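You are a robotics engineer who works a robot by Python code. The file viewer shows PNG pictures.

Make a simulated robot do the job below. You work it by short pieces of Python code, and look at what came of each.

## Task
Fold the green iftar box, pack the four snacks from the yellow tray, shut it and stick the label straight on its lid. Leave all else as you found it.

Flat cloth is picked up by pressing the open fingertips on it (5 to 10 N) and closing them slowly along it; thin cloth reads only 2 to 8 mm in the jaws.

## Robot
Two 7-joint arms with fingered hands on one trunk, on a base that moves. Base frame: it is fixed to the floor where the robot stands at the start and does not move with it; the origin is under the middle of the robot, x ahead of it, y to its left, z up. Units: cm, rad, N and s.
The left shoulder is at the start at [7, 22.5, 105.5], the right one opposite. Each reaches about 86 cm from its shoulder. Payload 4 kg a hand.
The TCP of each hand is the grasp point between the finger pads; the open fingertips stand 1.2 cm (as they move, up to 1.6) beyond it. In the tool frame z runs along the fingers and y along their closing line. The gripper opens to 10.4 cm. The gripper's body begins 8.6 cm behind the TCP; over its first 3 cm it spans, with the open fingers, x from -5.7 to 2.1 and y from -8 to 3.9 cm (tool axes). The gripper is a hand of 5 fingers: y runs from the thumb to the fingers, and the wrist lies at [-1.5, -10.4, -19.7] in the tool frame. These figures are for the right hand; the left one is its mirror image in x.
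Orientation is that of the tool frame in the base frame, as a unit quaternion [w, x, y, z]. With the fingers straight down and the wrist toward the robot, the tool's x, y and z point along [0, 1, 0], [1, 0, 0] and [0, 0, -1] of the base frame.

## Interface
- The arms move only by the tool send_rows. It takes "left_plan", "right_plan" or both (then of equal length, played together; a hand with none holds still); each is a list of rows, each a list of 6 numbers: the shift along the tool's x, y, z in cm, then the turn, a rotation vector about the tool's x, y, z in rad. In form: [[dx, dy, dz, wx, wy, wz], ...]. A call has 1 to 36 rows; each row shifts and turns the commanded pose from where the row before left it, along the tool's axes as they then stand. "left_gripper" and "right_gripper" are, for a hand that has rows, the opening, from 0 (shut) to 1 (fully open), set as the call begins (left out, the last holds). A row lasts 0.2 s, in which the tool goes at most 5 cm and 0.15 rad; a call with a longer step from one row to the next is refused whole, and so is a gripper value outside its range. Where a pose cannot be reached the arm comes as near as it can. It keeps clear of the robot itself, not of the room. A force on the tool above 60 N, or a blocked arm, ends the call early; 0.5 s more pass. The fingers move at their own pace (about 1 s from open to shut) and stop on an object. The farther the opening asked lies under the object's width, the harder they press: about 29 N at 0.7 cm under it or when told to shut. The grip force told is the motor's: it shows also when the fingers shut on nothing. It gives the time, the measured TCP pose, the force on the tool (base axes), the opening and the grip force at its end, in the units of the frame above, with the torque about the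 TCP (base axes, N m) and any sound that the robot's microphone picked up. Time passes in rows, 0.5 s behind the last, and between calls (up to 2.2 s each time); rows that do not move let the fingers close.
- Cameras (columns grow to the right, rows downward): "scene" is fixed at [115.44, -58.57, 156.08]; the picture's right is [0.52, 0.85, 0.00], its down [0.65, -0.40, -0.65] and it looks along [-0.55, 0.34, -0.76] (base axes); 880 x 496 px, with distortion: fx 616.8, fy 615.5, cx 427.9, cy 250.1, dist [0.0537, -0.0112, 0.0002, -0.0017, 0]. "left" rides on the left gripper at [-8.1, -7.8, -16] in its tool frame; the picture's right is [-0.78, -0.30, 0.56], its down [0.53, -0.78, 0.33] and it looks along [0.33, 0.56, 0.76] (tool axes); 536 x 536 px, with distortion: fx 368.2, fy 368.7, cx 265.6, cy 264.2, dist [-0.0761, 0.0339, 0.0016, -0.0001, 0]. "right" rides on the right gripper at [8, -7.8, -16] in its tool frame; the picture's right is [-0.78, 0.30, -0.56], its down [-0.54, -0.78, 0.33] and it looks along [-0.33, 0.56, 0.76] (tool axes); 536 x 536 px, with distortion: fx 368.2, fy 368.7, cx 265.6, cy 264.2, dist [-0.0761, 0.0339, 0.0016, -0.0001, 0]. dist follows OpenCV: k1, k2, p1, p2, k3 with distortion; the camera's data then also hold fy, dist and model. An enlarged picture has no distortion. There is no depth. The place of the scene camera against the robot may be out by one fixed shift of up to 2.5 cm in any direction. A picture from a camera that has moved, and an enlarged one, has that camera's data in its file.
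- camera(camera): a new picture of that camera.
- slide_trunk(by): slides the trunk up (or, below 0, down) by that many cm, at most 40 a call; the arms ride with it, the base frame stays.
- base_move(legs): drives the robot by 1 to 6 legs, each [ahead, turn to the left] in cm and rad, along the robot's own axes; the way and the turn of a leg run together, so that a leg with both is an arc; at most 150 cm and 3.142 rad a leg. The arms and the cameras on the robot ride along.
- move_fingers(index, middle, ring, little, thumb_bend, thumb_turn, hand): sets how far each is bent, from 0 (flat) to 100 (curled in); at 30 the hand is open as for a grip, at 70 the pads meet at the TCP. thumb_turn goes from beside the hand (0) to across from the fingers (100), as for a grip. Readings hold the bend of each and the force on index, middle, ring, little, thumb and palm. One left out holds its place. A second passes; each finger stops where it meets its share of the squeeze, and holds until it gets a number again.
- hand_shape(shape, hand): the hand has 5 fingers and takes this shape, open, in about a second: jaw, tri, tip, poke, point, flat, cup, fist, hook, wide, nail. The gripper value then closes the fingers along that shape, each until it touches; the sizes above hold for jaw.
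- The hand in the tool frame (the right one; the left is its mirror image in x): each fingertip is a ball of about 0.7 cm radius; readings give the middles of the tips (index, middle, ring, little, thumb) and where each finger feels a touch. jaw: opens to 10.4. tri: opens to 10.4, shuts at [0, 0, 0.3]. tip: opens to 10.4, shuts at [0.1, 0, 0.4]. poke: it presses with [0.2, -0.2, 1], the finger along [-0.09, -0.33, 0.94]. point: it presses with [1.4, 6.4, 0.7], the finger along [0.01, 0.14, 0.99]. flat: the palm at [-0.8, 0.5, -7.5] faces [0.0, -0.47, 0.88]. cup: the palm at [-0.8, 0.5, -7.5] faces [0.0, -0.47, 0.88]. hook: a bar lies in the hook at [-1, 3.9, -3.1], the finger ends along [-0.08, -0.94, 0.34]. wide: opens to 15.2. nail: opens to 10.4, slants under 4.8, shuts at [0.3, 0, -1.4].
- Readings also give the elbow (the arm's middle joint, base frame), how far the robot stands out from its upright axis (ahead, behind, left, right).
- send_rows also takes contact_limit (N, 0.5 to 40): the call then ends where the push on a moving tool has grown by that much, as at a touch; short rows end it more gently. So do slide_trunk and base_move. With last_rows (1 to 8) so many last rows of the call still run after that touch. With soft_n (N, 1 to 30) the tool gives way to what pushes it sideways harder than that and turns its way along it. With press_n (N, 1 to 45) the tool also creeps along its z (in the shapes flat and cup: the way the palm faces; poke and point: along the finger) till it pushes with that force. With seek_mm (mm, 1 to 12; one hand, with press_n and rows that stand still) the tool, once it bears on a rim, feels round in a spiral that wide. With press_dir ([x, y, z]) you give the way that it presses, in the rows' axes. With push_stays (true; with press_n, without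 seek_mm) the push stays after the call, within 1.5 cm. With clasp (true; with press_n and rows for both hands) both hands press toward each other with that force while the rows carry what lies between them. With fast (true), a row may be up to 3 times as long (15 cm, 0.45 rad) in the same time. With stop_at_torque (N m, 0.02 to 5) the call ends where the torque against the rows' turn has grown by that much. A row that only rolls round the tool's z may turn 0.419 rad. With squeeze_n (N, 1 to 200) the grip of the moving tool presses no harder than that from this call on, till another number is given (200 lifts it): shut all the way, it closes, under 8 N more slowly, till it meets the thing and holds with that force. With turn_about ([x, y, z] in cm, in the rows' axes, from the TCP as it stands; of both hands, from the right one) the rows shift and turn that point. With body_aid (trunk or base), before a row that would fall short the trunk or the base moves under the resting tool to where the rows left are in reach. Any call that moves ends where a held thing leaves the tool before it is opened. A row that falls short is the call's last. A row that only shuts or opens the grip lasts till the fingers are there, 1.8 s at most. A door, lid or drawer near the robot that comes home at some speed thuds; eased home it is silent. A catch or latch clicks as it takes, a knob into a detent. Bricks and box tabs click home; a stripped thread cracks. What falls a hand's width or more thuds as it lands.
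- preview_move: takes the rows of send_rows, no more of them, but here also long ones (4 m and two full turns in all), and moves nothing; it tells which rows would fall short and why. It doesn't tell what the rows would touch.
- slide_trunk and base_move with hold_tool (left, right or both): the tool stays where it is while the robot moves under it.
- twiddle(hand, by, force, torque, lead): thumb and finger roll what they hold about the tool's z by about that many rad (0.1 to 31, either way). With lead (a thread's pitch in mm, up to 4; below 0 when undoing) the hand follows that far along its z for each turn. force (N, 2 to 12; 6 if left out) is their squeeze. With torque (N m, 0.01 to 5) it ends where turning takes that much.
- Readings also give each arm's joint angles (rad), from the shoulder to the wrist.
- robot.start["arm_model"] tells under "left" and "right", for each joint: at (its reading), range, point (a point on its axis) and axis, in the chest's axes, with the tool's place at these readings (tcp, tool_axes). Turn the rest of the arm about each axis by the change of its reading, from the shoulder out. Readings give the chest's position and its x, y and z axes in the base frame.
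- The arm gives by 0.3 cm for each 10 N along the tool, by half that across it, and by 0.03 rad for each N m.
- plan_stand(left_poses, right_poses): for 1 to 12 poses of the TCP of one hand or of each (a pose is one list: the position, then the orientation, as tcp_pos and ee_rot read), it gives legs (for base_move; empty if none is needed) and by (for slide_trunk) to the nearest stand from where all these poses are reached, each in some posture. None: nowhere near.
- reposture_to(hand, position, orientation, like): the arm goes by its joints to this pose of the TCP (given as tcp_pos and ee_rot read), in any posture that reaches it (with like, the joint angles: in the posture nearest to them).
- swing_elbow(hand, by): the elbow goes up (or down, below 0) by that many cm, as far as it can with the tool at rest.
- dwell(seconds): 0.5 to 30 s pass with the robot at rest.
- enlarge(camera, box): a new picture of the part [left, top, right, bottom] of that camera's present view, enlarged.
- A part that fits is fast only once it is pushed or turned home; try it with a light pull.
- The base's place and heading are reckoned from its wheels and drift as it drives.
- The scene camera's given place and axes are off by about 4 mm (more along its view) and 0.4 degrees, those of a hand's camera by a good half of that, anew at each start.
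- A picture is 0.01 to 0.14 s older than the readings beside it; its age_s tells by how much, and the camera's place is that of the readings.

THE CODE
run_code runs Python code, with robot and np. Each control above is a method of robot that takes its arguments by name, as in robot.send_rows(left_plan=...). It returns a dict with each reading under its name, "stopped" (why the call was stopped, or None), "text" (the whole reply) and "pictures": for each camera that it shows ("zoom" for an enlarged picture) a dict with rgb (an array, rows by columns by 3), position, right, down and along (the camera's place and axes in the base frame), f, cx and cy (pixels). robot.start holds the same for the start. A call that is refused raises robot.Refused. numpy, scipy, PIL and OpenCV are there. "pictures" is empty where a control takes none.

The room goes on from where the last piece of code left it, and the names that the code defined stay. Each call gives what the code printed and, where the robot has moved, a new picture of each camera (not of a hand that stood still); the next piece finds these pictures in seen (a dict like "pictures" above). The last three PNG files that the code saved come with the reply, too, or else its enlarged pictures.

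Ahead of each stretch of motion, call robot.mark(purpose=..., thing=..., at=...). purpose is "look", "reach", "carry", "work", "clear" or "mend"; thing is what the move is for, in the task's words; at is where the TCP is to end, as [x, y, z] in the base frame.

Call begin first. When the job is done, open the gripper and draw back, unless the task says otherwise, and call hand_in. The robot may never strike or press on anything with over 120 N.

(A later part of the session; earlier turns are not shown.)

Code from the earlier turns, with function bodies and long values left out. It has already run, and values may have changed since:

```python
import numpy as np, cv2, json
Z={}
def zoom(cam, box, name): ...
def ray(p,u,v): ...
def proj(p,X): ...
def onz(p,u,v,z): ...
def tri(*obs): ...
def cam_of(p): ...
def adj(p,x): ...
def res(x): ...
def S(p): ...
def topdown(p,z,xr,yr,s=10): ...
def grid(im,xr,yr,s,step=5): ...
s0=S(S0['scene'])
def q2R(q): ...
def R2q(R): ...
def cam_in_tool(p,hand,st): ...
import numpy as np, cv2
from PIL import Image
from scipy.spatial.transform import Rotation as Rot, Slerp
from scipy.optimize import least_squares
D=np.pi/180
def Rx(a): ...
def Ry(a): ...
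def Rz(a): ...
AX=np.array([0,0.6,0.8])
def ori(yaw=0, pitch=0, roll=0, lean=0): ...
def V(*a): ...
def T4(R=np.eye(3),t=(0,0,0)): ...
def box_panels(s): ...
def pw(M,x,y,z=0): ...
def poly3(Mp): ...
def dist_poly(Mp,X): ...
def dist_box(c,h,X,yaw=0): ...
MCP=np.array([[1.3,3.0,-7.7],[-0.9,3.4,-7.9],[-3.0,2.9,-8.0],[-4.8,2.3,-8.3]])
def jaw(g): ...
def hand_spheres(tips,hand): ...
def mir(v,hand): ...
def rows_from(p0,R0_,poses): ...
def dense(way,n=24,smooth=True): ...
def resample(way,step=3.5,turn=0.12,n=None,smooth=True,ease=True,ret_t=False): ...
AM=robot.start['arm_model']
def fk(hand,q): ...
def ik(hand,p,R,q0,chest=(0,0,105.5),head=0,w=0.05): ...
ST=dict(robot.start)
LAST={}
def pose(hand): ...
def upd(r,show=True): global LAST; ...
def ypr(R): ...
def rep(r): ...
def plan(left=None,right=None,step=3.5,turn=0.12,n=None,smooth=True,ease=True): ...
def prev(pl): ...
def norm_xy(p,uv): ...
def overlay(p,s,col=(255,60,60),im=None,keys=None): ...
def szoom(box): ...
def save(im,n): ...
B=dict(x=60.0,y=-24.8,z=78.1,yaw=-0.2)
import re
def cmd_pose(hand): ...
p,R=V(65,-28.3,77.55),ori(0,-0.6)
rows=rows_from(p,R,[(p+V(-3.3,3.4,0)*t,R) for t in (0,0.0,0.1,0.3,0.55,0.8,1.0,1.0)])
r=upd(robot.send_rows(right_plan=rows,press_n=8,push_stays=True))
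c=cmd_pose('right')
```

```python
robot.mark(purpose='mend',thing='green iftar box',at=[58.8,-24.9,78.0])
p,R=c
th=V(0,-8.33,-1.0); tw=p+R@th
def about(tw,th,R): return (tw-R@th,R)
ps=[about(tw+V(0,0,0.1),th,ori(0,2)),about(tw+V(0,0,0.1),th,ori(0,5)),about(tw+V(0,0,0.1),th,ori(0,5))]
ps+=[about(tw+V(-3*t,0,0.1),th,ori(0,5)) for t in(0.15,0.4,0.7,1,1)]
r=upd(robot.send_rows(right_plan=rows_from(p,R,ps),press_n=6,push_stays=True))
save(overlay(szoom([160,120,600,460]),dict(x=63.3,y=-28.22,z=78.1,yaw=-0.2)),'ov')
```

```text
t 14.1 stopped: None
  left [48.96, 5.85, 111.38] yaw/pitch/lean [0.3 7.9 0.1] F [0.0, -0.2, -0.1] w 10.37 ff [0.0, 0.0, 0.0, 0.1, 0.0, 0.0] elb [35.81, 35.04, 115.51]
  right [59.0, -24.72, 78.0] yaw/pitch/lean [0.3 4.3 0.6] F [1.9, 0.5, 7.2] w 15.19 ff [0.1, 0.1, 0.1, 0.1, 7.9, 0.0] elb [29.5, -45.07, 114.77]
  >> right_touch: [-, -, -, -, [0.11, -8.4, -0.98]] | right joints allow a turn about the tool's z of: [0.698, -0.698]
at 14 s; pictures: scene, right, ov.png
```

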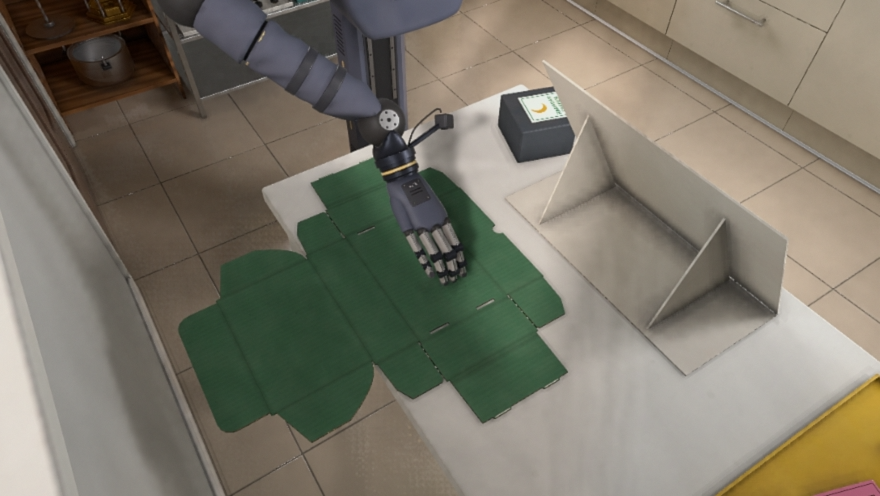

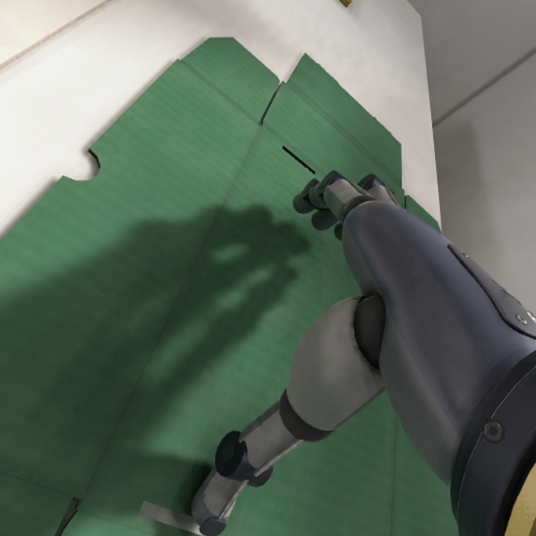

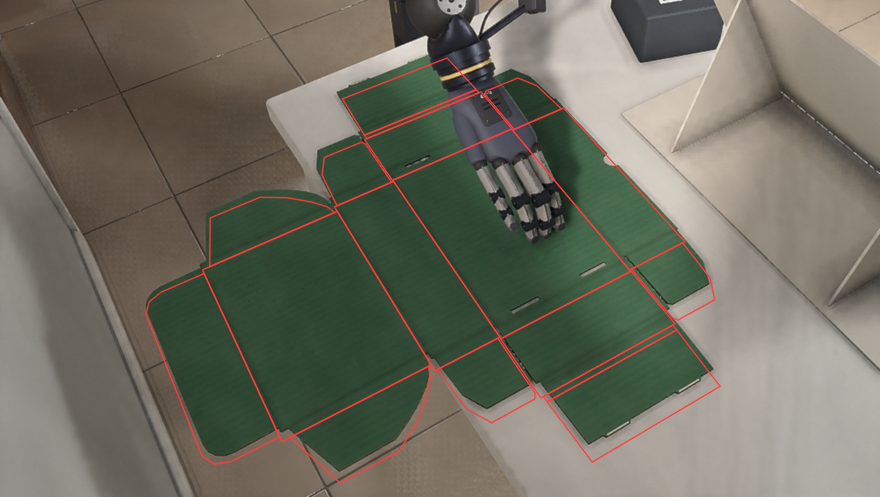

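```python
from scipy.ndimage import distance_transform_edt, map_coordinates
def green(rgb):
    a=cv2.GaussianBlur(rgb,(3,3),0).astype(float); return (a[...,1]>1.13*a[...,0]+2)&(a[...,1]>1.08*a[...,2])
def sil(p,s,sc=1):
    h,w=p['rgb'].shape[:2]; m=np.zeros((h,w),np.uint8)
    for k,Mp in box_panels(s).items():
        P=poly3(Mp); Q=np.vstack([np.linspace(a,b,5,endpoint=False) for a,b in zip(P,np.roll(P,-1,0))])
        if ((Q-p['position'])@p['along']).min()<2: continue
        cv2.fillPoly(m,[np.int32(np.round(np.clip(proj(p,Q),-3000,3000)*16))],255,cv2.LINE_8,4)
    return m
def edgepts(s,keys=None):
    out=[]
    for k,Mp in box_panels(s).items():
        if keys and k not in keys: continue
        P=poly3(Mp); q=np.array(Mp[1]); n=np.maximum(2,(np.linalg.norm(np.roll(q,-1,0)-q,axis=1)/0.6).astype(int))
        out+=[np.linspace(a,b,m,endpoint=False) for a,b,m in zip(P,np.roll(P,-1,0),n)]
    return np.vstack(out)
def sdf(m):
    m=m>0; return np.where(m,0.5-distance_transform_edt(m),distance_transform_edt(~m)-0.5)
def fit(pics,s,free,it=4,verbose=True):
    s=dict(s); G=[sdf(cv2.morphologyEx(np.uint8(green(p['rgb'])),cv2.MORPH_CLOSE,np.ones((5,5)))) for p in pics]
    for i in range(it):
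        E=edgepts(s); sel=[]
        for p in pics:
            d=sdf(cv2.morphologyEx(sil(p,s),cv2.MORPH_CLOSE,np.ones((9,9)))); uv=proj(p,E); h,w=d.shape
            ok=(uv[:,0]>3)&(uv[:,0]<w-3)&(uv[:,1]>3)&(uv[:,1]<h-3)&((E-p['position'])@p['along']>3)
            sel.append(ok&(np.abs(map_coordinates(d,uv.T[::-1],order=1,mode='nearest'))<1.6))
        def f(x):
            t=dict(s); t.update(zip(free,x)); E=edgepts(t)
            return np.concatenate([map_coordinates(g,proj(p,E[k]).T[::-1],order=1,mode='nearest') for p,g,k in zip(pics,G,sel)])
        so=least_squares(f,[s.get(k,0.)+1e-3 for k in free],loss='cauchy',f_scale=[6,3,1.5,1][min(i,3)],diff_step=None,x_scale=[0.1 if k in 'xyz' else 1 for k in free])
        s.update(zip(free,map(float,so.x)))
    if verbose: print({k:round(s[k],2) for k in free},'median err px',round(float(np.median(np.abs(so.fun))),2))
    return s
zs=szoom([160,120,600,460])
b0=fit([S(Z['s_all'])],dict(x=63.3,y=-28.22,z=78.15,yaw=-0.2),['x','y','yaw'])
B=fit([zs],dict(x=61.7,y=-28.22,z=78.15,yaw=-0.2),['x','y','yaw'])
Br=fit([seen['right']],B,['x','y','yaw'])
print(ST['right_fingertips'],ST['right_joint angles'])
```

```text
{'x': 63.32, 'y': -28.25, 'yaw': -0.25} median err px 0.67
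{'x': 61.7, 'y': -27.97, 'yaw': 0.77} median err px 0.74
{'x': 61.27, 'y': -27.98, 'yaw': 1.06} median err px 1.15
[[0.54, 8.3, -1.55], [-1.03, 8.2, -1.26], [-2.78, 8.39, -1.72], [-4.45, 7.54, -3.58], [0.06, -8.37, -1.64]] [-1.122, 2.356, 0.672, 1.873, 0.798, -0.674, 1.573]
at 14 s; pictures: 057_zoom.png
```

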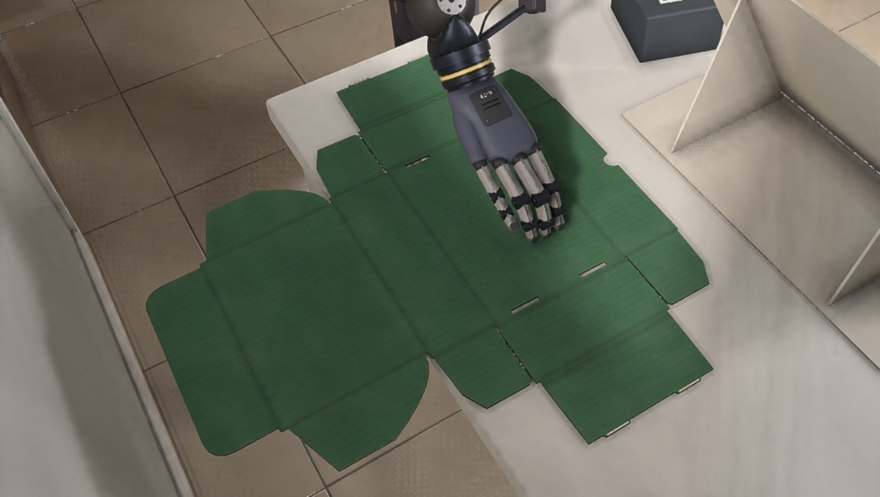

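```python
robot.mark(purpose='carry',thing='green iftar box',at=[59.6,-27.5,77.7])
p,R=cmd_pose('right'); tw=p+R@th; print(tw)
Rd=ori(25,4.5); t1=V(56.2,-33.8,78.25)
way=[(p,R),about(V(51.5,-26.5,79.3),th,ori(5,4.5)),about(t1+V(-0.5,0.8,1.0),th,ori(22,4.5)),about(t1+V(0,0,-0.1),th,Rd)]
r=upd(robot.send_rows(right_plan=rows_from(p,R,resample(way,2.5,0.12))),False)
p,R=way[-1]
ps=[(p+V(-4,3,0)*t,R) for t in(0,0,0,0.1,0.3,0.55,0.8,1,1)]
r=upd(robot.send_rows(right_plan=rows_from(p,R,ps),press_n=9,push_stays=True))
print('thumb',pose('right')[0]+pose('right')[1]@ST['right_fingertips'][4])
zs=szoom([160,120,600,460])
B=fit([zs],dict(B,x=58.2,y=-25.5),['x','y','yaw'])
save(overlay(zs,B),'ov')
```

```text
[ 50.48 -24.87  77.78]
t 17.8 stopped: None
  left [48.86, 5.81, 111.37] yaw/pitch/lean [0.3 8.1 0.1] F [0.8, -0.7, -0.1] w 10.37 ff [0.0, 0.1, 0.0, 0.0, 0.0, 0.1] elb [35.6, 35.06, 115.87]
  right [59.34, -25.77, 77.68] yaw/pitch/lean [19.1  3.7 -0.2] F [2.6, -1.5, 10.8] w 15.22 ff [0.1, 0.0, 0.0, 0.1, 9.8, 0.0] elb [29.1, -44.24, 116.75]
  >> right_touch: [-, -, -, -, [0.15, -8.57, -1.1]] | right joints allow a turn about the tool's z of: [1.047, -1.047]
thumb [ 51.19 -28.43  78.72]
{'x': 60.57, 'y': -27.22, 'yaw': 0.22} median err px 0.71
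at 18 s; pictures: scene, right, ov.png
```

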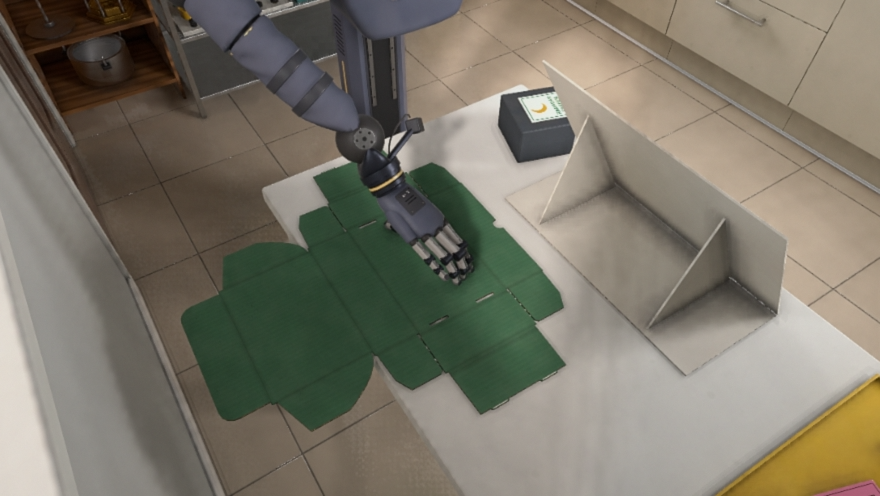

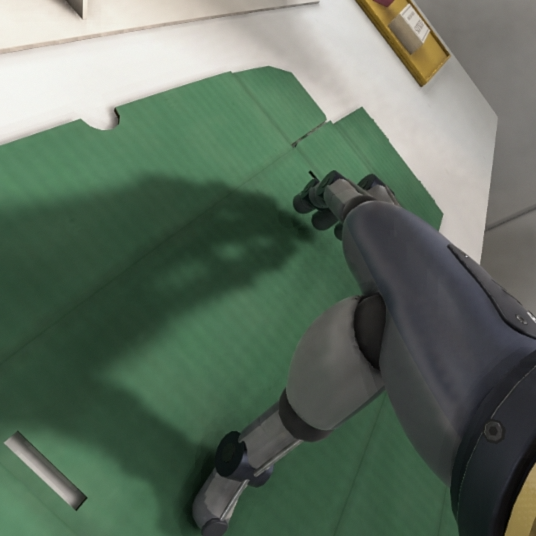

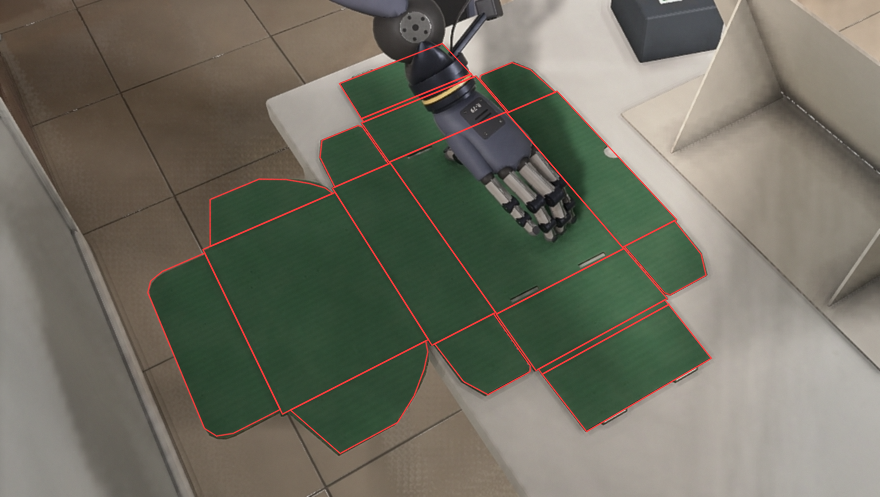

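```python
print(ST['right_joint angles'], LAST['text'][-400:])
robot.mark(purpose='carry',thing='green iftar box',at=[55.3,-23.3,77.7])
p,R=cmd_pose('right'); print(p,ypr(R))
t0=pose('right')[0]+pose('right')[1]@ST['right_fingertips'][4]; B0=dict(B)
ps=[(p+V(-4,2.5,0)*t,R) for t in(0.1,0.3,0.55,0.8,1,1)]
r=upd(robot.send_rows(right_plan=rows_from(p,R,ps),press_n=8,push_stays=True))
print('thumb moved',pose('right')[0]+pose('right')[1]@ST['right_fingertips'][4]-t0, ST['right_joint angles'])
zs=szoom([160,120,600,460])
B=fit([zs],dict(B,x=B['x']-3,y=B['y']+2),['x','y','yaw']); print(B['x']-B0['x'],B['y']-B0['y'])
save(overlay(zs,B),'ov')
```

```text
[-1.025, 2.395, 0.476, 1.773, 0.984, -0.276, 1.171] : [-1.025, 2.395, 0.476, 1.773, 0.984, -0.276, 1.171]
right_elbow: [29.1, -44.24, 116.75]
right joints allow a turn about the tool's z of: [1.047, -1.047]
trunk travel left (down, up): [-54.9, 39.1]
robot x, y, heading: [0.02, -0.07, -0.006]
stands out: [69.1, 27.0, 42.3, 52.3]
chest position: [-0.0, -0.04, 105.4]
chest axes: [[1.0, -0.0001, 0.0004], [0.0001, 1.0, 0.0003], [-0.0004, -0.0003, 1.0]]
[ 59.41 -25.85  77.37] [18.84  4.45 -0.64]
t 19.4 stopped: None
  left [48.86, 5.85, 111.4] yaw/pitch/lean [0.3 7.9 0.1] F [0.5, -0.2, 0.4] w 10.37 ff [0.0, 0.1, 0.0, 0.0, 0.0, 0.0] elb [35.6, 35.06, 115.87]
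  right [55.44, -23.25, 77.75] yaw/pitch/lean [19.1  3.7 -0.2] F [2.9, -2.7, 10.4] w 15.22 ff [0.0, 0.0, 0.1, 0.0, 9.8, 0.1] elb [27.23, -46.58, 115.27]
  >> right_touch: [-, -, -, -, [0.02, -8.44, -1.02]] | right joints allow a turn about the tool's z of: [1.047, -0.524]
thumb moved [-3.72  2.45 -0.03] [-1.051, 2.297, 0.588, 1.946, 0.827, -0.452, 1.271]
{'x': 58.72, 'y': -26.07, 'yaw': -0.38} median err px 0.64
-1.8492256024838625 1.1437853768106656
at 19 s; pictures: scene, right, ov.png
```

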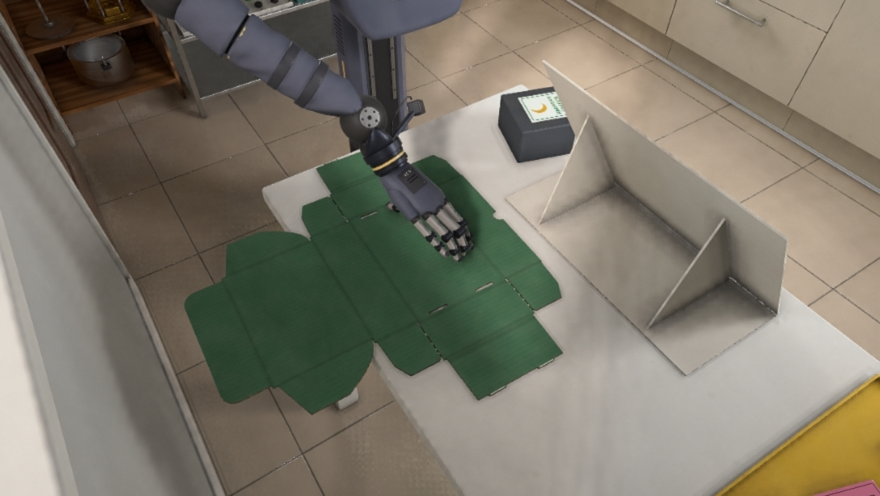

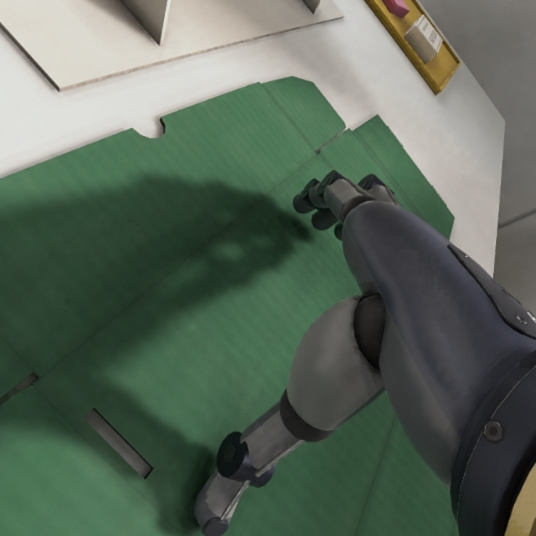

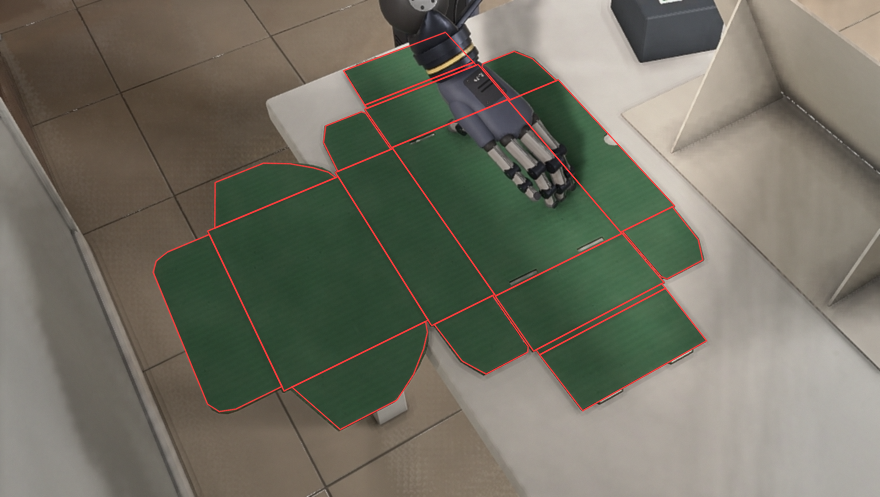

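```python
def rep(r):
    print('t',r.get('t'),'stopped:',r.get('stopped'))
    for h in('left','right'):
        if h+'_tcp_pos' in r and h in SHOW:
            print(' ',h,r[h+'_tcp_pos'],'ypl',ypr(q2R(r[h+'_ee_rot'])).round(1),'F',r.get(h+'_force'),'w',r.get(h+'_gripper_width'),'ff',r.get(h+'_finger forces'),'elb',r.get(h+'_elbow'),'q',r.get(h+'_joint angles'))
    known=('t:','left_','right_','trunk travel','robot x','stands out','chest ','left joints allow','right joints allow','stopped in')
    ex=[l for l in r.get('text','').split('\n') if l.strip() and (not l.startswith(known) or '_touch' in l or '_mean' in l)]
    if ex: print('  >>',' | '.join(ex))
SHOW=['right']
robot.mark(purpose='mend',thing='green iftar box',at=[58,-27.6,77.7])
p,R=cmd_pose('right')
nl=V(-1.05,8.89,-0.65); Rd=ori(0,-4)
M=box_panels(B)['base'][0]; sl=pw(M,11.6,-4.15); print(sl)
t1=V(sl[0]+0.8,sl[1],78.25)
way=[(p,R),(p+V(1,-0.6,1.5),ori(17,3)),about(t1+V(-0.8,0.3,1.1),nl,ori(2,-3)),about(t1+V(0,0,-0.15),nl,Rd)]
rows=rows_from(p,R,resample(way,2.5,0.1))
print(robot.preview_move(right_plan=rows)['text'][:200])
r=upd(robot.send_rows(right_plan=rows))
if r['stopped'] is None:
    p,R=way[-1]
    ps=[(p+V(*d),R) for d in[(0,0,0),(0,0,0),(-0.4,0,0),(-0.8,0,0),(-1.3,0,0),(-2.2,0.4,0),(-3.3,0.9,0),(-4.5,1.4,0),(-4.5,1.4,0)]]
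    r=upd(robot.send_rows(right_plan=rows_from(p,R,ps),press_n=5,push_stays=True))
    print('nail',pose('right')[0]+pose('right')[1]@nl)
zs=szoom([160,120,600,460]); B0=dict(B)
B=fit([zs],dict(B,x=B['x']-3,y=B['y']+1),['x','y','yaw']); print(B['x']-B0['x'],B['y']-B0['y'],pw(box_panels(B)['base'][0],11.6,-4.15))
save(overlay(zs,B),'ov')
```

```text
[ 70.29 -30.3   78.15]
every row is in reach
right fingertips at the last pose, as now bent (base frame): [[70.6, -28.6, 79.0], [70.6, -30.3, 78.8], [70.7, -32.0, 79.2], [70.1, -33.7, 81.2], [53.9, -29.3, 80.2]]
t 21.1 stopped: None
  right [62.23, -29.1, 78.11] ypl [ 0.1 -3.4  0.5] F [-0.7, 0.6, 2.4] w 15.15 ff [0.0, 3.0, 0.0, 0.1, 0.1, 0.1] elb [30.6, -42.49, 116.8] q [-1.063, 2.457, 0.534, 1.613, 1.367, -0.489, 1.087]
  >> right_touch: [-, [-1.43, 8.53, -0.64], -, -, -]
t 23.2 stopped: None
  right [57.75, -27.75, 77.84] ypl [-0.  -2.7  0.4] F [2.9, -1.2, 5.0] w 15.14 ff [0.2, 11.3, 0.0, 0.0, 0.1, 0.1] elb [28.71, -44.59, 117.0] q [-1.011, 2.384, 0.527, 1.817, 1.11, -0.564, 1.333]
  >> right_touch: [[0.61, 8.27, -0.83], [-1.12, 8.76, -0.77], -, -, -]
nail [ 66.66 -28.8   78.07]
{'x': 54.4, 'y': -25.08, 'yaw': 0.51} median err px 0.62
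-4.321833613593995 0.9923498219712492 [ 66.03 -29.13  78.15]
at 23 s; pictures: scene, right, ov.png
```

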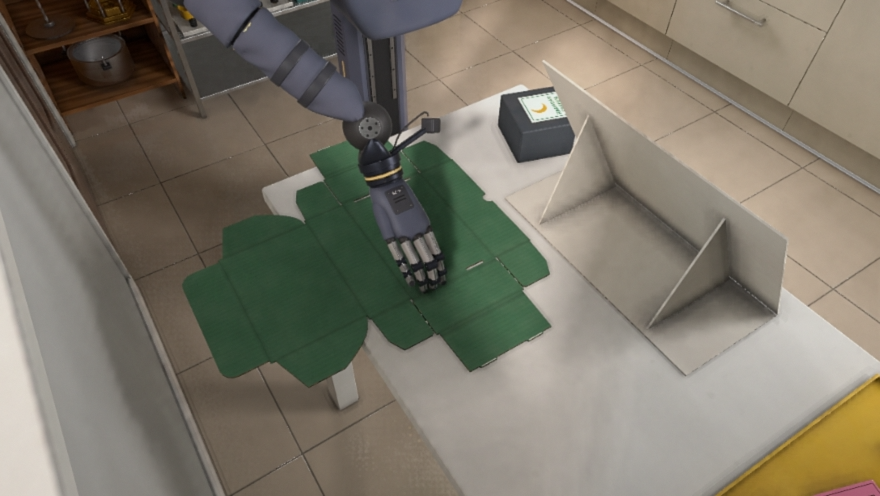

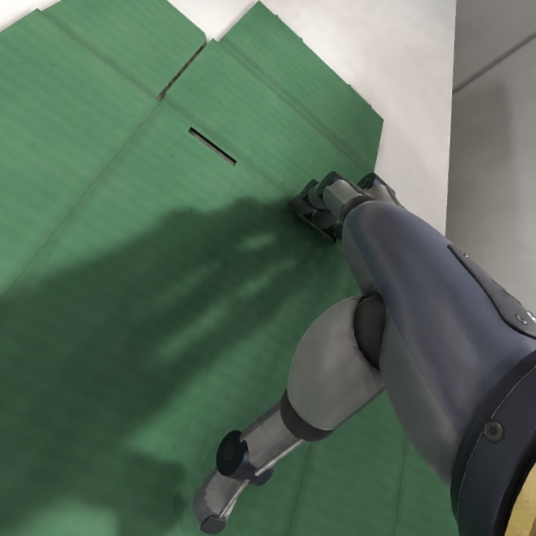

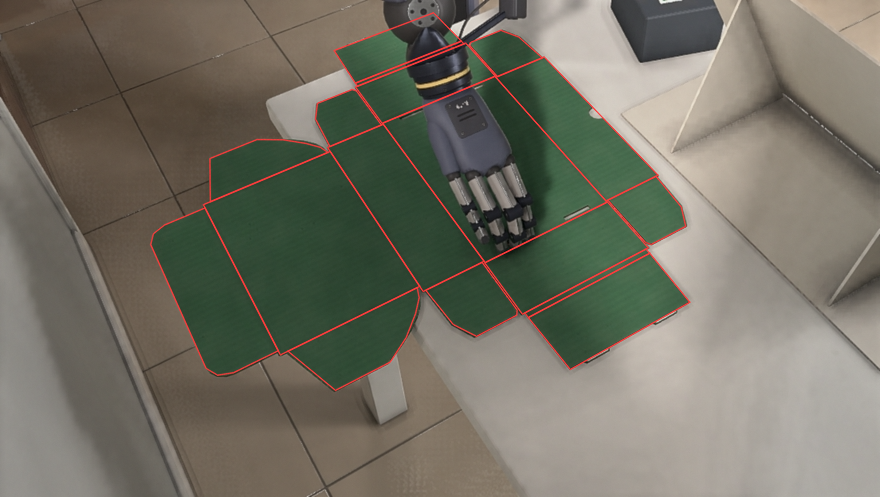

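```python
print('leg',onz(s0,346,403,0))
SHOW=['left']
robot.mark(purpose='reach',thing='green iftar box',at=[49,5.9,111.4])
r=upd(robot.hand_shape(shape='point',hand='left'))
print(r['left_fingertips'],r['left_bend'])
PT=np.array(r['left_fingertips'])*[-1,1,1]
```

```text
leg [ 37.79 -39.01   0.  ]
t 24.8 stopped: None
  left [48.86, 5.85, 111.4] ypl [0.3 7.9 0.1] F [-0.5, 0.1, 0.1] w 0.01 ff [0.1, 0.1, 0.1, 0.0, 0.1, 0.1] elb [35.48, 35.06, 115.77] q [1.892, 0.449, -1.126, 1.899, 1.229, -1.911, 1.299]
  >> right_touch: [-, [-1.08, 8.61, -0.66], -, -, -]
[[-1.31, 6.02, 0.22], [0.97, -0.79, -5.57], [2.53, -0.99, -5.83], [3.86, -1.05, -6.09], [-1.92, 3.32, -2.6]] [28.0, 98.0, 98.0, 96.0, 100.0, 61.0]
at 25 s; pictures: scene, left
```

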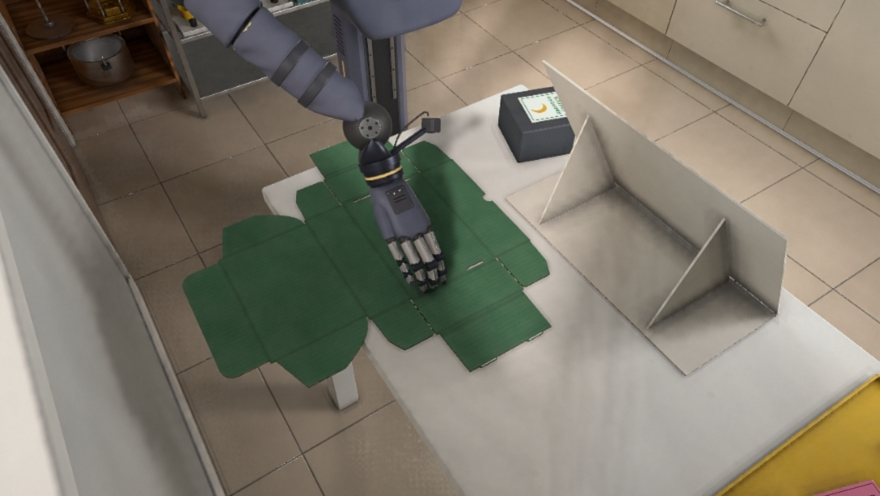

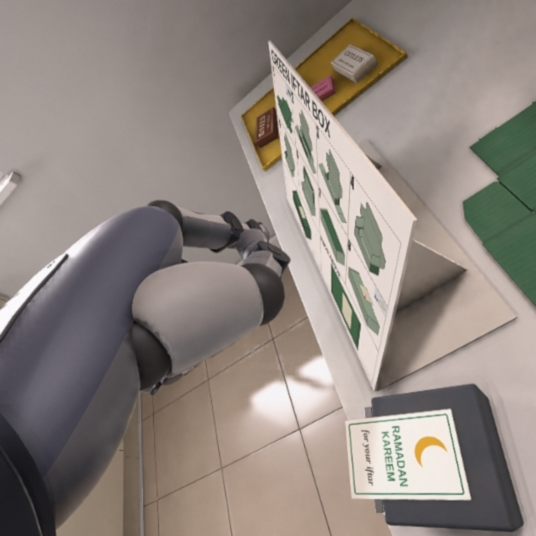

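```python
SHOW=['left','right']
robot.mark(purpose='carry',thing='green iftar box',at=[41.7,-27.7,77.8])
r=upd(robot.base_move(legs=[[-16,0]]))
print(r['robot x, y, heading'],r['chest position'])
zs=szoom([110,60,520,400]); B0=dict(B)
B=fit([zs],dict(B,x=B['x']-16,yaw=2),['x','y','yaw']); print(pw(box_panels(B)['base'][0],11.6,-4.15),pose('right')[0]+pose('right')[1]@nl)
save(overlay(zs,B),'ov')
```

```text
t 26.8 stopped: None
  left [32.56, 5.87, 111.45] ypl [0.3 8.1 0.1] F [1.3, 0.1, 0.3] w 0.01 ff [0.1, 0.1, 0.0, 0.1, 0.1, 0.0] elb [19.58, 34.96, 115.7] q [1.892, 0.449, -1.126, 1.899, 1.229, -1.909, 1.299]
  right [41.31, -27.83, 77.84] ypl [ 0.2 -2.4  0.3] F [-3.9, 1.2, 7.0] w 15.11 ff [0.1, 14.0, 0.0, 0.0, 0.0, 0.0] elb [12.53, -44.78, 116.83] q [-1.011, 2.379, 0.531, 1.826, 1.093, -0.567, 1.346]
  >> right_touch: [-, [-1.31, 8.47, -0.59], -, -, -]
[-16.33, -0.11, 0.001] [-16.34, -0.07, 105.39]
{'x': 37.85, 'y': -24.7, 'yaw': -0.62} median err px 0.6
[ 49.4  -28.97  78.15] [ 50.22 -28.86  78.11]
at 27 s; pictures: scene, right, left, ov.png
```

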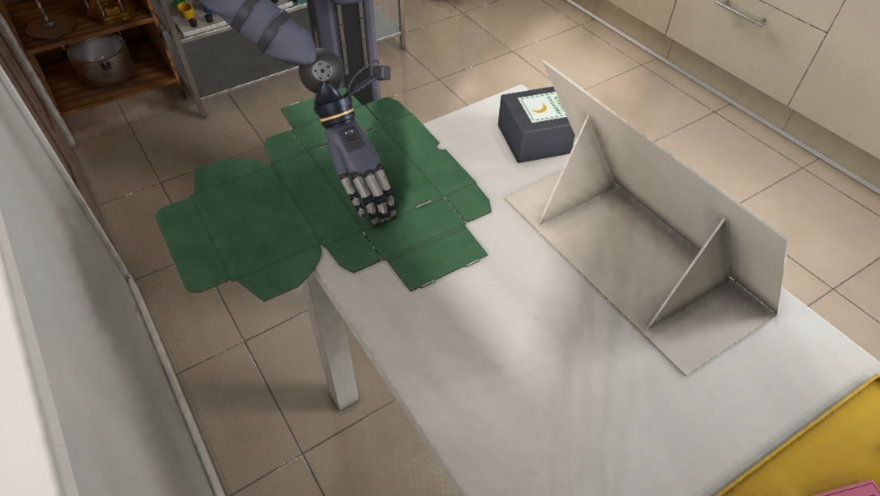

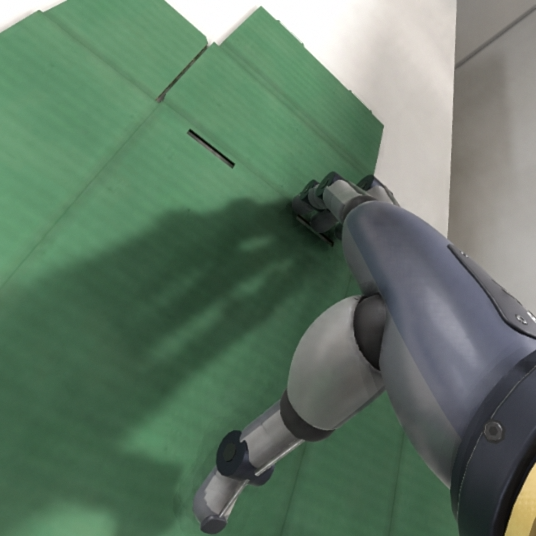

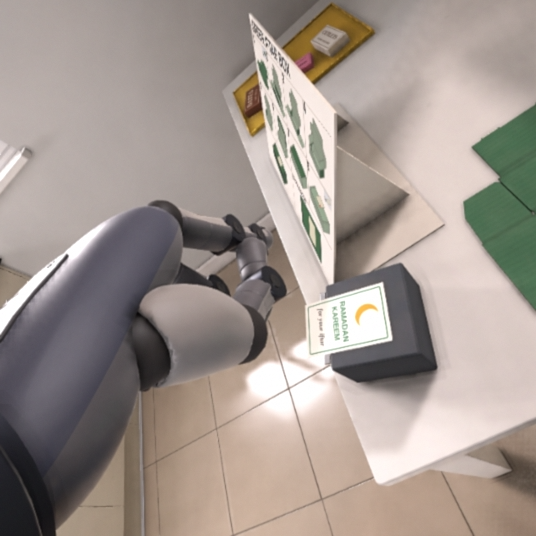

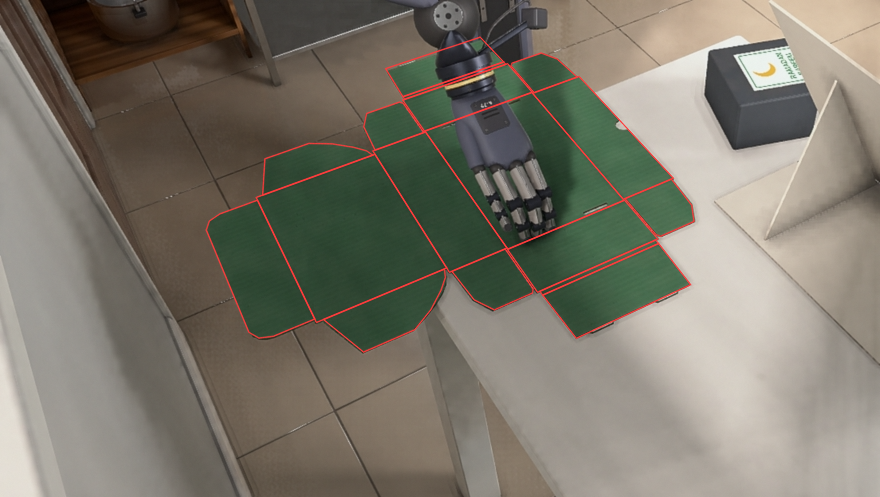

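```python
LK=[(4.8,2.45,1.45),(5.0,2.95,1.65),(4.6,3.2,1.45),(3.8,2.0,1.55),(4.7,3.3,2.1)]
from scipy.optimize import brentq
def chain(m,t,L,out):
    v=t-m; l=np.linalg.norm(v); u=v/l; n=out-u*(out@u); n/=np.linalg.norm(n)
    def pts(a):
        an=np.array([0,a,1.65*a]); return np.cumsum(np.stack([L*np.cos(an),-L*np.sin(an)],1),0)
    a=0 if l>=sum(L)-1e-3 else brentq(lambda a:np.linalg.norm(pts(a)[-1])-l,0,2.3)
    P=pts(a); ph=np.arctan2(P[-1,1],P[-1,0]); c,s=np.cos(-ph),np.sin(-ph); P=P@np.array([[c,s],[-s,c]])
    return [m+u*x+n*y for x,y in P[:2]]
_HS={}
def hand_spheres(tips,hand):
    key=(np.round(tips,2).tobytes(),hand)
    if key in _HS: return _HS[key]
    Sx=[]
    def seg(n,a,b,r0,r1):
        k=max(2,int(np.linalg.norm(b-a)/0.6)+1)
        for t in np.linspace(0,1,k): Sx.append((n,a+(b-a)*t,r0+(r1-r0)*t))
    for i,n in enumerate(['index','middle','ring','little']):
        m=MCP[i]; t=tips[i]; u=t-m; p,d=chain(m,t,np.array(LK[i]),V(0,u[2],-u[1]))
        seg(n,m,p,1.0,0.95); seg(n,p,d,0.95,0.85); seg(n,d,t-(t-d)*0.5,0.8,0.72); Sx.append((n+'_tip',t,0.7))
    c=V(1,-2.6,-9.2); t=tips[4]; u=t-c; p,d=chain(c,t,np.array(LK[4]),V(0.25*np.linalg.norm(u),-u[2],u[1]))
    seg('thumb',c,p,1.6,1.2); seg('thumb',p,d,1.0,0.9); seg('thumb',d,t-(t-d)*0.4,0.85,0.75); Sx.append(('thumb_tip',t,0.7))
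    w=V(-1.5,-10.4,-19.7); f=w+AX*7.5
    for i in range(4): seg('palm',MCP[i]-AX*1.0-V(0,0.5,-0.4),f+V((MCP[i][0]+1.6)*0.4,0,0),1.3,2.1)
    seg('palm',c,f+V(1,0,0),1.7,2.2)
    seg('wrist',f-AX*1,w,3.0,3.6)
    Sx.append(('cam',V(8,-7.8,-16)-V(-0.33,0.56,0.76)*0.8,2.0)); seg('cam',V(8,-8.5,-17),w+AX*4,1.0,1.0)
    N=np.array([s[0] for s in Sx]); X=np.array([s[1] for s in Sx]); r=np.array([s[2] for s in Sx])
    if hand=='left': X=X*[-1,1,1]
    _HS[key]=(N,X,r); return N,X,r
TAB=(V(31.05,-44.2,0)+Rz(1.7)@V(60,30.4,0)+V(0,0,77.95-1.75),V(60,30.4,1.75),1.7)
SGN=(T4(Rx(119.3)@np.eye(3),(76.5,12.5,78.2)),[(-21.2,0),(21.2,0),(21.2,30.3),(-21.2,30.3)])
def env_d(X):
    return dict(table=dist_box(TAB[0],TAB[1],X,TAB[2]),leg=dist_box((37.5,-38.8,37),(3,3,37),X),block=dist_box((45.4,7.3,81.5),(5.9,5.9,3.7),X,-16),
      sign=dist_poly(SGN,X),wall=X[:,1]+76)
def clear(hand,pR,tips,s=None,thr=0.6,other=None,skip=()):
    N,X,r=hand_spheres(tips,hand); X=X@pR[1].T+pR[0]; out={}
    Dd=env_d(X)
    if s is not None:
        for k,Mp in box_panels(s).items(): Dd[k]=dist_poly(Mp,X)-0.12
    if other is not None:
        N2,X2,r2=hand_spheres(other[2],other[0]); X2=X2@other[1][1].T+other[1][0]
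        Dd['otherhand']=(np.linalg.norm(X[:,None]-X2[None],axis=2)-r2[None]).min(1)-1.0
    for k,d in Dd.items():
        if k in skip: continue
        d=d-r
        for n in set(N[d<thr]): out[n+'/'+k]=round(float(d[N==n].min()),1)
    return dict(sorted(out.items(),key=lambda a:a[1]))
def tips_now(hand): return mir(np.array(ST[hand+'_fingertips']),hand)
def at_tip(hand,pt,R,tip): return (np.array(pt,float)-R@mir(tip,hand),R)
def chest(): return np.array(ST['chest position']),ST['robot x, y, heading'][2]/D
def arm_check(hand,poses,q=None,ch=None,hd=None):
    q=np.array(ST[hand+'_joint angles']) if q is None else q; c,h=chest(); c=c if ch is None else ch; h=h if hd is None else hd; out=[]
    for p,R in poses:
        q,e,pts=ik(hand,p,R,q,c,h); out.append((q.round(2),round(e,2),pts[3].round(0),pts[5].round(0)))
    return out
print(chain(V(1,-2.6,-9.2),PT[4],np.array(LK[4]),V(2,-6.6,5.9)))
def wall_pose(hand,s,name,ang,x,r,yaw,pitch,gap=0.0,lean=0):
    M=box_panels(dict(s,**{name:ang}))[name][0]
    return at_tip(hand,pw(M,x,r,-(0.85+gap)),ori(yaw,pitch,0,lean),PT[0])
FW=[(0,-35,47,1.9),(15,-38,47,0.8),(30,-42,46,0.1),(50,-48,43,0),(70,-53,38,0),(90,-57,33,0),(105,-58,29,0),(120,-58,25,0)]
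Rh=('right',pose('right'),tips_now('right'))
wayF=[wall_pose('left',B,'front',a,-10.2,5.8,y,p,g) for a,y,p,g in FW]
for (a,*_),w in zip(FW,wayF): print(a,w[0],clear('left',w,PT,dict(B,front=a),0.7,Rh))
print('R',clear('right',Rh[1],Rh[2],dict(B,front=125),1.0))
for o in arm_check('left',[(V(25,4,98),ori(-15,25))]+wayF): print(o)
```

```text
[array([ 1.91, -1.48, -4.73]), array([ 2.06,  1.24, -2.87])]
0 [25.06 -7.37 71.15] {'index/eFN': -0.3, 'index/front': -0.2}
15 [25.25 -7.   73.8 ] {'index/front': -0.6, 'index/eFN': -0.4}
30 [25.45 -7.31 76.05] {'index/front': -0.7, 'index/eFN': -0.2, 'index_tip/front': 0.1}
50 [25.71 -8.05 78.1 ] {'index/front': -0.3, 'index_tip/front': 0.0, 'index/eFN': 0.2}
70 [25.88 -9.22 79.78] {'index_tip/front': 0.0, 'index/front': 0.1, 'index/eFN': 0.7}
90 [ 26.03 -10.79  80.86] {'index_tip/front': 0.0, 'index/front': 0.3}
105 [ 25.99 -12.12  81.25] {'index_tip/front': 0.0, 'index/front': 0.5}
120 [ 25.88 -13.45  81.25] {'index_tip/front': 0.0, 'index/front': 0.6}
R {'middle_tip/base': -0.2, 'index_tip/base': -0.1, 'index_tip/oP': 0.0, 'middle_tip/oP': 0.0, 'index_tip/table': 0.2, 'middle_tip/table': 0.2, 'ring_tip/base': 0.2, 'ring_tip/oP': 0.2, 'ring_tip/table': 0.5, 'index/base': 0.6, 'middle/base': 0.6, 'middle/oP': 0.6, 'index/oP': 0.7, 'thumb_tip/base': 0.8, 'index/table': 0.9, 'middle/table': 0.9, 'ring/base': 0.9, 'ring/oP': 0.9}
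(array([ 2.04,  0.58, -1.68,  2.51,  0.88, -1.51,  1.78]), np.float64(0.96), array([ 16.,  39., 118.]), array([  9.,   9., 112.]))
(array([ 1.34,  0.15, -2.45,  2.03, -0.62, -1.56,  2.2 ]), np.float64(0.0), array([22., 26., 96.]), array([ 8.,  6., 77.]))
(array([ 1.42,  0.19, -2.45,  2.11, -0.63, -1.5 ,  2.21]), np.float64(0.0), array([23., 28., 99.]), array([ 9.,  7., 80.]))
(array([ 1.52,  0.22, -2.44,  2.16, -0.61, -1.41,  2.22]), np.float64(0.0), array([ 23.,  28., 102.]), array([11.,  8., 82.]))
(array([ 1.65,  0.24, -2.44,  2.19, -0.58, -1.23,  2.26]), np.float64(0.0), array([ 23.,  29., 106.]), array([13.,  9., 85.]))
(array([ 1.77,  0.24, -2.41,  2.2 , -0.48, -1.04,  2.29]), np.float64(0.0), array([ 23.,  29., 110.]), array([15.,  8., 89.]))
(array([ 1.87,  0.2 , -2.38,  2.17, -0.38, -0.87,  2.31]), np.float64(0.0), array([ 22.,  28., 114.]), array([17.,  6., 92.]))
(array([ 1.94,  0.13, -2.36,  2.14, -0.26, -0.79,  2.31]), np.float64(0.0), array([ 22.,  26., 116.]), array([17.,  5., 93.]))
(array([ 2.  ,  0.06, -2.35,  2.1 , -0.14, -0.72,  2.31]), np.float64(0.0), array([ 21.,  23., 118.]), array([18.,  2., 95.]))
at 27 s; pictures: none, as the robot has not moved
```

```python
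p,R=cmd_pose('right'); nw=p+R@nl
pl=plan(left=[(V(27,1,92),ori(-22,28)),(V(22.3,-3.2,77),ori(-33,44)),(V(22.4,-4.3,71.6),ori(-35,47)),wayF[0]],step=4,turn=0.13)
way=[pose('left'),(V(27,1,92),ori(-22,28)),(V(22.3,-3.2,77),ori(-33,44)),(V(22.4,-4.3,71.6),ori(-35,47)),wayF[0]]
for w in resample(way,1.5): 
    c=clear('left',w,PT,B,0.8,Rh)
    if c: print(w[0],c)
rows=pl['left_plan']+rows_from(*wayF[0],resample(wayF,1.2,0.08))
print(len(pl['left_plan']),len(rows)); t=robot.preview_move(left_plan=rows)['text']; print(t[:600])
if t.startswith('every row'):
    robot.mark(purpose='work',thing='green iftar box',at=[41.3,-27.8,77.4])
    ps=[about(nw,nl,ori(0,a)) for a in(-2.2,-1.2,-0.8,-0.8,-0.8,-0.8)]
    SHOW=['right']; r=upd(robot.send_rows(right_plan=rows_from(p,R,ps),press_n=20,push_stays=True))
    robot.mark(purpose='reach',thing='green iftar box',at=list(map(float,wayF[0][0])))
    SHOW=['left','right']; r=upd(robot.send_rows(**pl))
```

```text
[24.54 -6.85 71.16] {'index/eFN': 0.1, 'index/front': 0.2}
[25.06 -7.37 71.15] {'index/eFN': -0.3, 'index/front': -0.2}
13 26
left hand would fall short: row 7, 8, 9 (row 7: joint 4 at its end (1 is at the shoulder); short by 3.8 cm and 0.07 rad; another posture of the arm reaches the last pose; with body_aid the robot looks for a place from which the rows are in reach)
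left fingertips at the last pose, as now bent (base frame): [[27.8, -18.8, 83.4], [25.1, -10.3, 86.2], [26.3, -9.2, 86.6], [27.2, -8.3, 86.9], [25.4, -15.8, 85.0]]
at 27 s; pictures: scene
```

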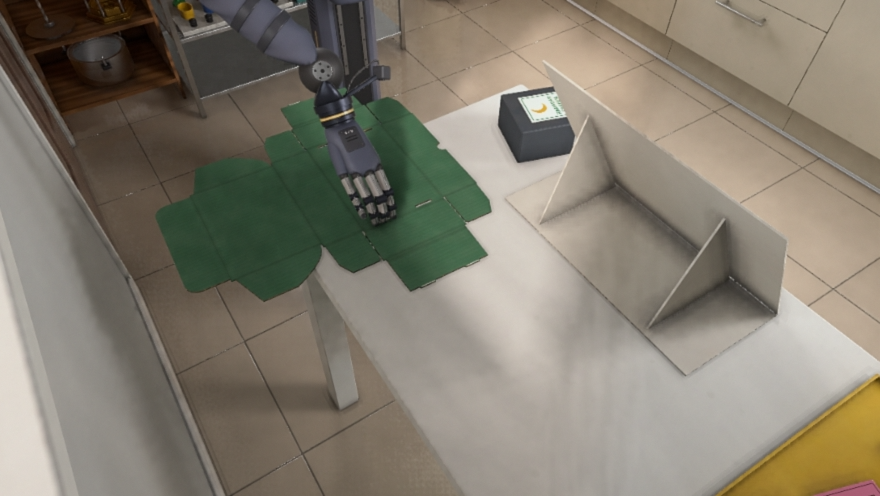

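```python
for a in (0.035,0.3,2.0,2.513):
    q=np.array(AM['left']['at']); q[3]=a; pts=fk('left',q)[2]; print(a,np.linalg.norm(pts[5]-pts[1]).round(1))
WR=V(-1.5,-10.4,-19.7)
def sw(hand,pR,ch=None,hd=None):
    c,h=chest(); c=c if ch is None else np.array(ch); h=h if hd is None else hd
    sh=c+Rz(h)@V(7,22.5 if hand=='left' else -22.5,0); return round(float(np.linalg.norm(pR[0]+pR[1]@mir(WR,hand)-sh)),1)
wa=[(V(30,-1,94),ori(-18,16)),(V(25.5,-3.5,80),ori(-32,36)),(V(22.6,-4.2,72.3),ori(-35,46)),wayF[0]]
print([sw('left',w) for w in resample([pose('left')]+wa,4)])
for w in resample([pose('left')]+wa,1.0): 
    c=clear('left',w,PT,B,1.0,Rh)
    if c: print(w[0],c)
pl=plan(left=wa,step=4,turn=0.13)
rows=pl['left_plan']+rows_from(*wayF[0],resample(wayF,1.2,0.08))
t=robot.preview_move(left_plan=rows)['text']; print(t[:400])
```

```text
0.035 64.1
0.3 63.9
2.0 38.0
2.513 23.7
[39.3, 37.0, 34.9, 33.0, 31.3, 29.3, 27.8, 27.2, 27.9, 29.6, 32.3, 35.8, 37.2]
[23.24 -3.9  74.23] {'index_tip/front': 1.0}
[23.35 -5.6  71.4 ] {'index/front': 0.9, 'index/eFN': 0.9}
[23.98 -6.34 71.23] {'index/front': 0.5, 'index/eFN': 0.5}
[24.69 -7.04 71.16] {'index/eFN': -0.0, 'index/front': 0.1}
[25.06 -7.37 71.15] {'index/eFN': -0.3, 'index/front': -0.2}
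every row is in reach
left fingertips at the last pose, as now bent (base frame): [[27.8, -18.8, 83.4], [25.1, -10.4, 86.2], [26.3, -9.2, 86.6], [27.1, -8.3, 86.9], [25.3, -15.8, 85.0]]
at 27 s; pictures: scene
```

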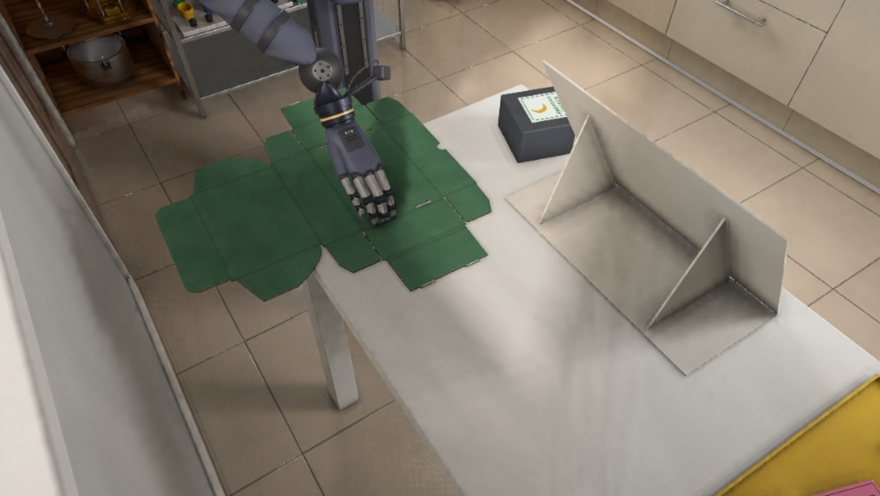

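```python
wa=[(V(30,-0.5,94),ori(-18,16)),(V(25.0,-2.6,80),ori(-32,36)),(V(22.2,-3.4,72.3),ori(-35,46)),wayF[0]]
for w in resample([pose('left')]+wa,1.0)[:-4]: 
    c=clear('left',w,PT,B,1.2,Rh)
    if c: print(w[0],c)
pl=plan(left=wa,step=4,turn=0.13)
p,R=cmd_pose('right'); nw=p+R@nl
robot.mark(purpose='work',thing='green iftar box',at=[41.3,-27.8,77.4])
ps=[about(nw,nl,ori(0,a)) for a in(-2.2,-1.2,-0.8,-0.8,-0.8,-0.8)]
SHOW=['right']; r=upd(robot.send_rows(right_plan=rows_from(p,R,ps),press_n=20,push_stays=True))
robot.mark(purpose='reach',thing='green iftar box',at=list(map(float,wayF[0][0])))
SHOW=['left','right']; r=upd(robot.send_rows(**pl))
```

```text
t 28.5 stopped: None
  right [41.6, -27.78, 77.36] ypl [-0.2  0.6 -0.7] F [-2.1, -2.2, 19.1] w 15.18 ff [1.0, 18.3, 0.0, 0.0, 7.3, 0.0] elb [12.66, -45.28, 115.64] q [-1.056, 2.356, 0.564, 1.847, 0.929, -0.606, 1.463]
  >> left_mean force: [-0.01, -0.01, -0.03] | right_mean force: [-3.06, -1.59, 18.0] | right_touch: [[0.51, 8.24, -0.88], [-0.92, 8.74, -0.89], -, -, [-0.04, -8.37, -0.98]]
t 32.3 stopped: None
  left [25.16, -7.34, 71.11] ypl [-35.   47.2   0. ] F [-1.1, -0.8, -0.2] w 0.01 ff [0.0, 0.0, 0.0, 0.0, 0.1, 0.0] elb [15.0, 35.02, 86.53] q [0.937, 0.442, -1.991, 2.019, -0.846, -1.21, 1.827]
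  right [41.63, -27.82, 77.39] ypl [-0.3  0.3 -0.5] F [-2.9, -2.7, 21.0] w 15.18 ff [1.0, 21.5, 0.0, 0.0, 7.8, 0.1] elb [12.66, -45.28, 115.64] q [-1.056, 2.354, 0.564, 1.845, 0.929, -0.602, 1.463]
  >> right_touch: [[0.59, 8.22, -0.94], [-0.83, 8.67, -0.78], -, -, [0.02, -8.34, -0.91]]
at 32 s; pictures: scene, right, left
```

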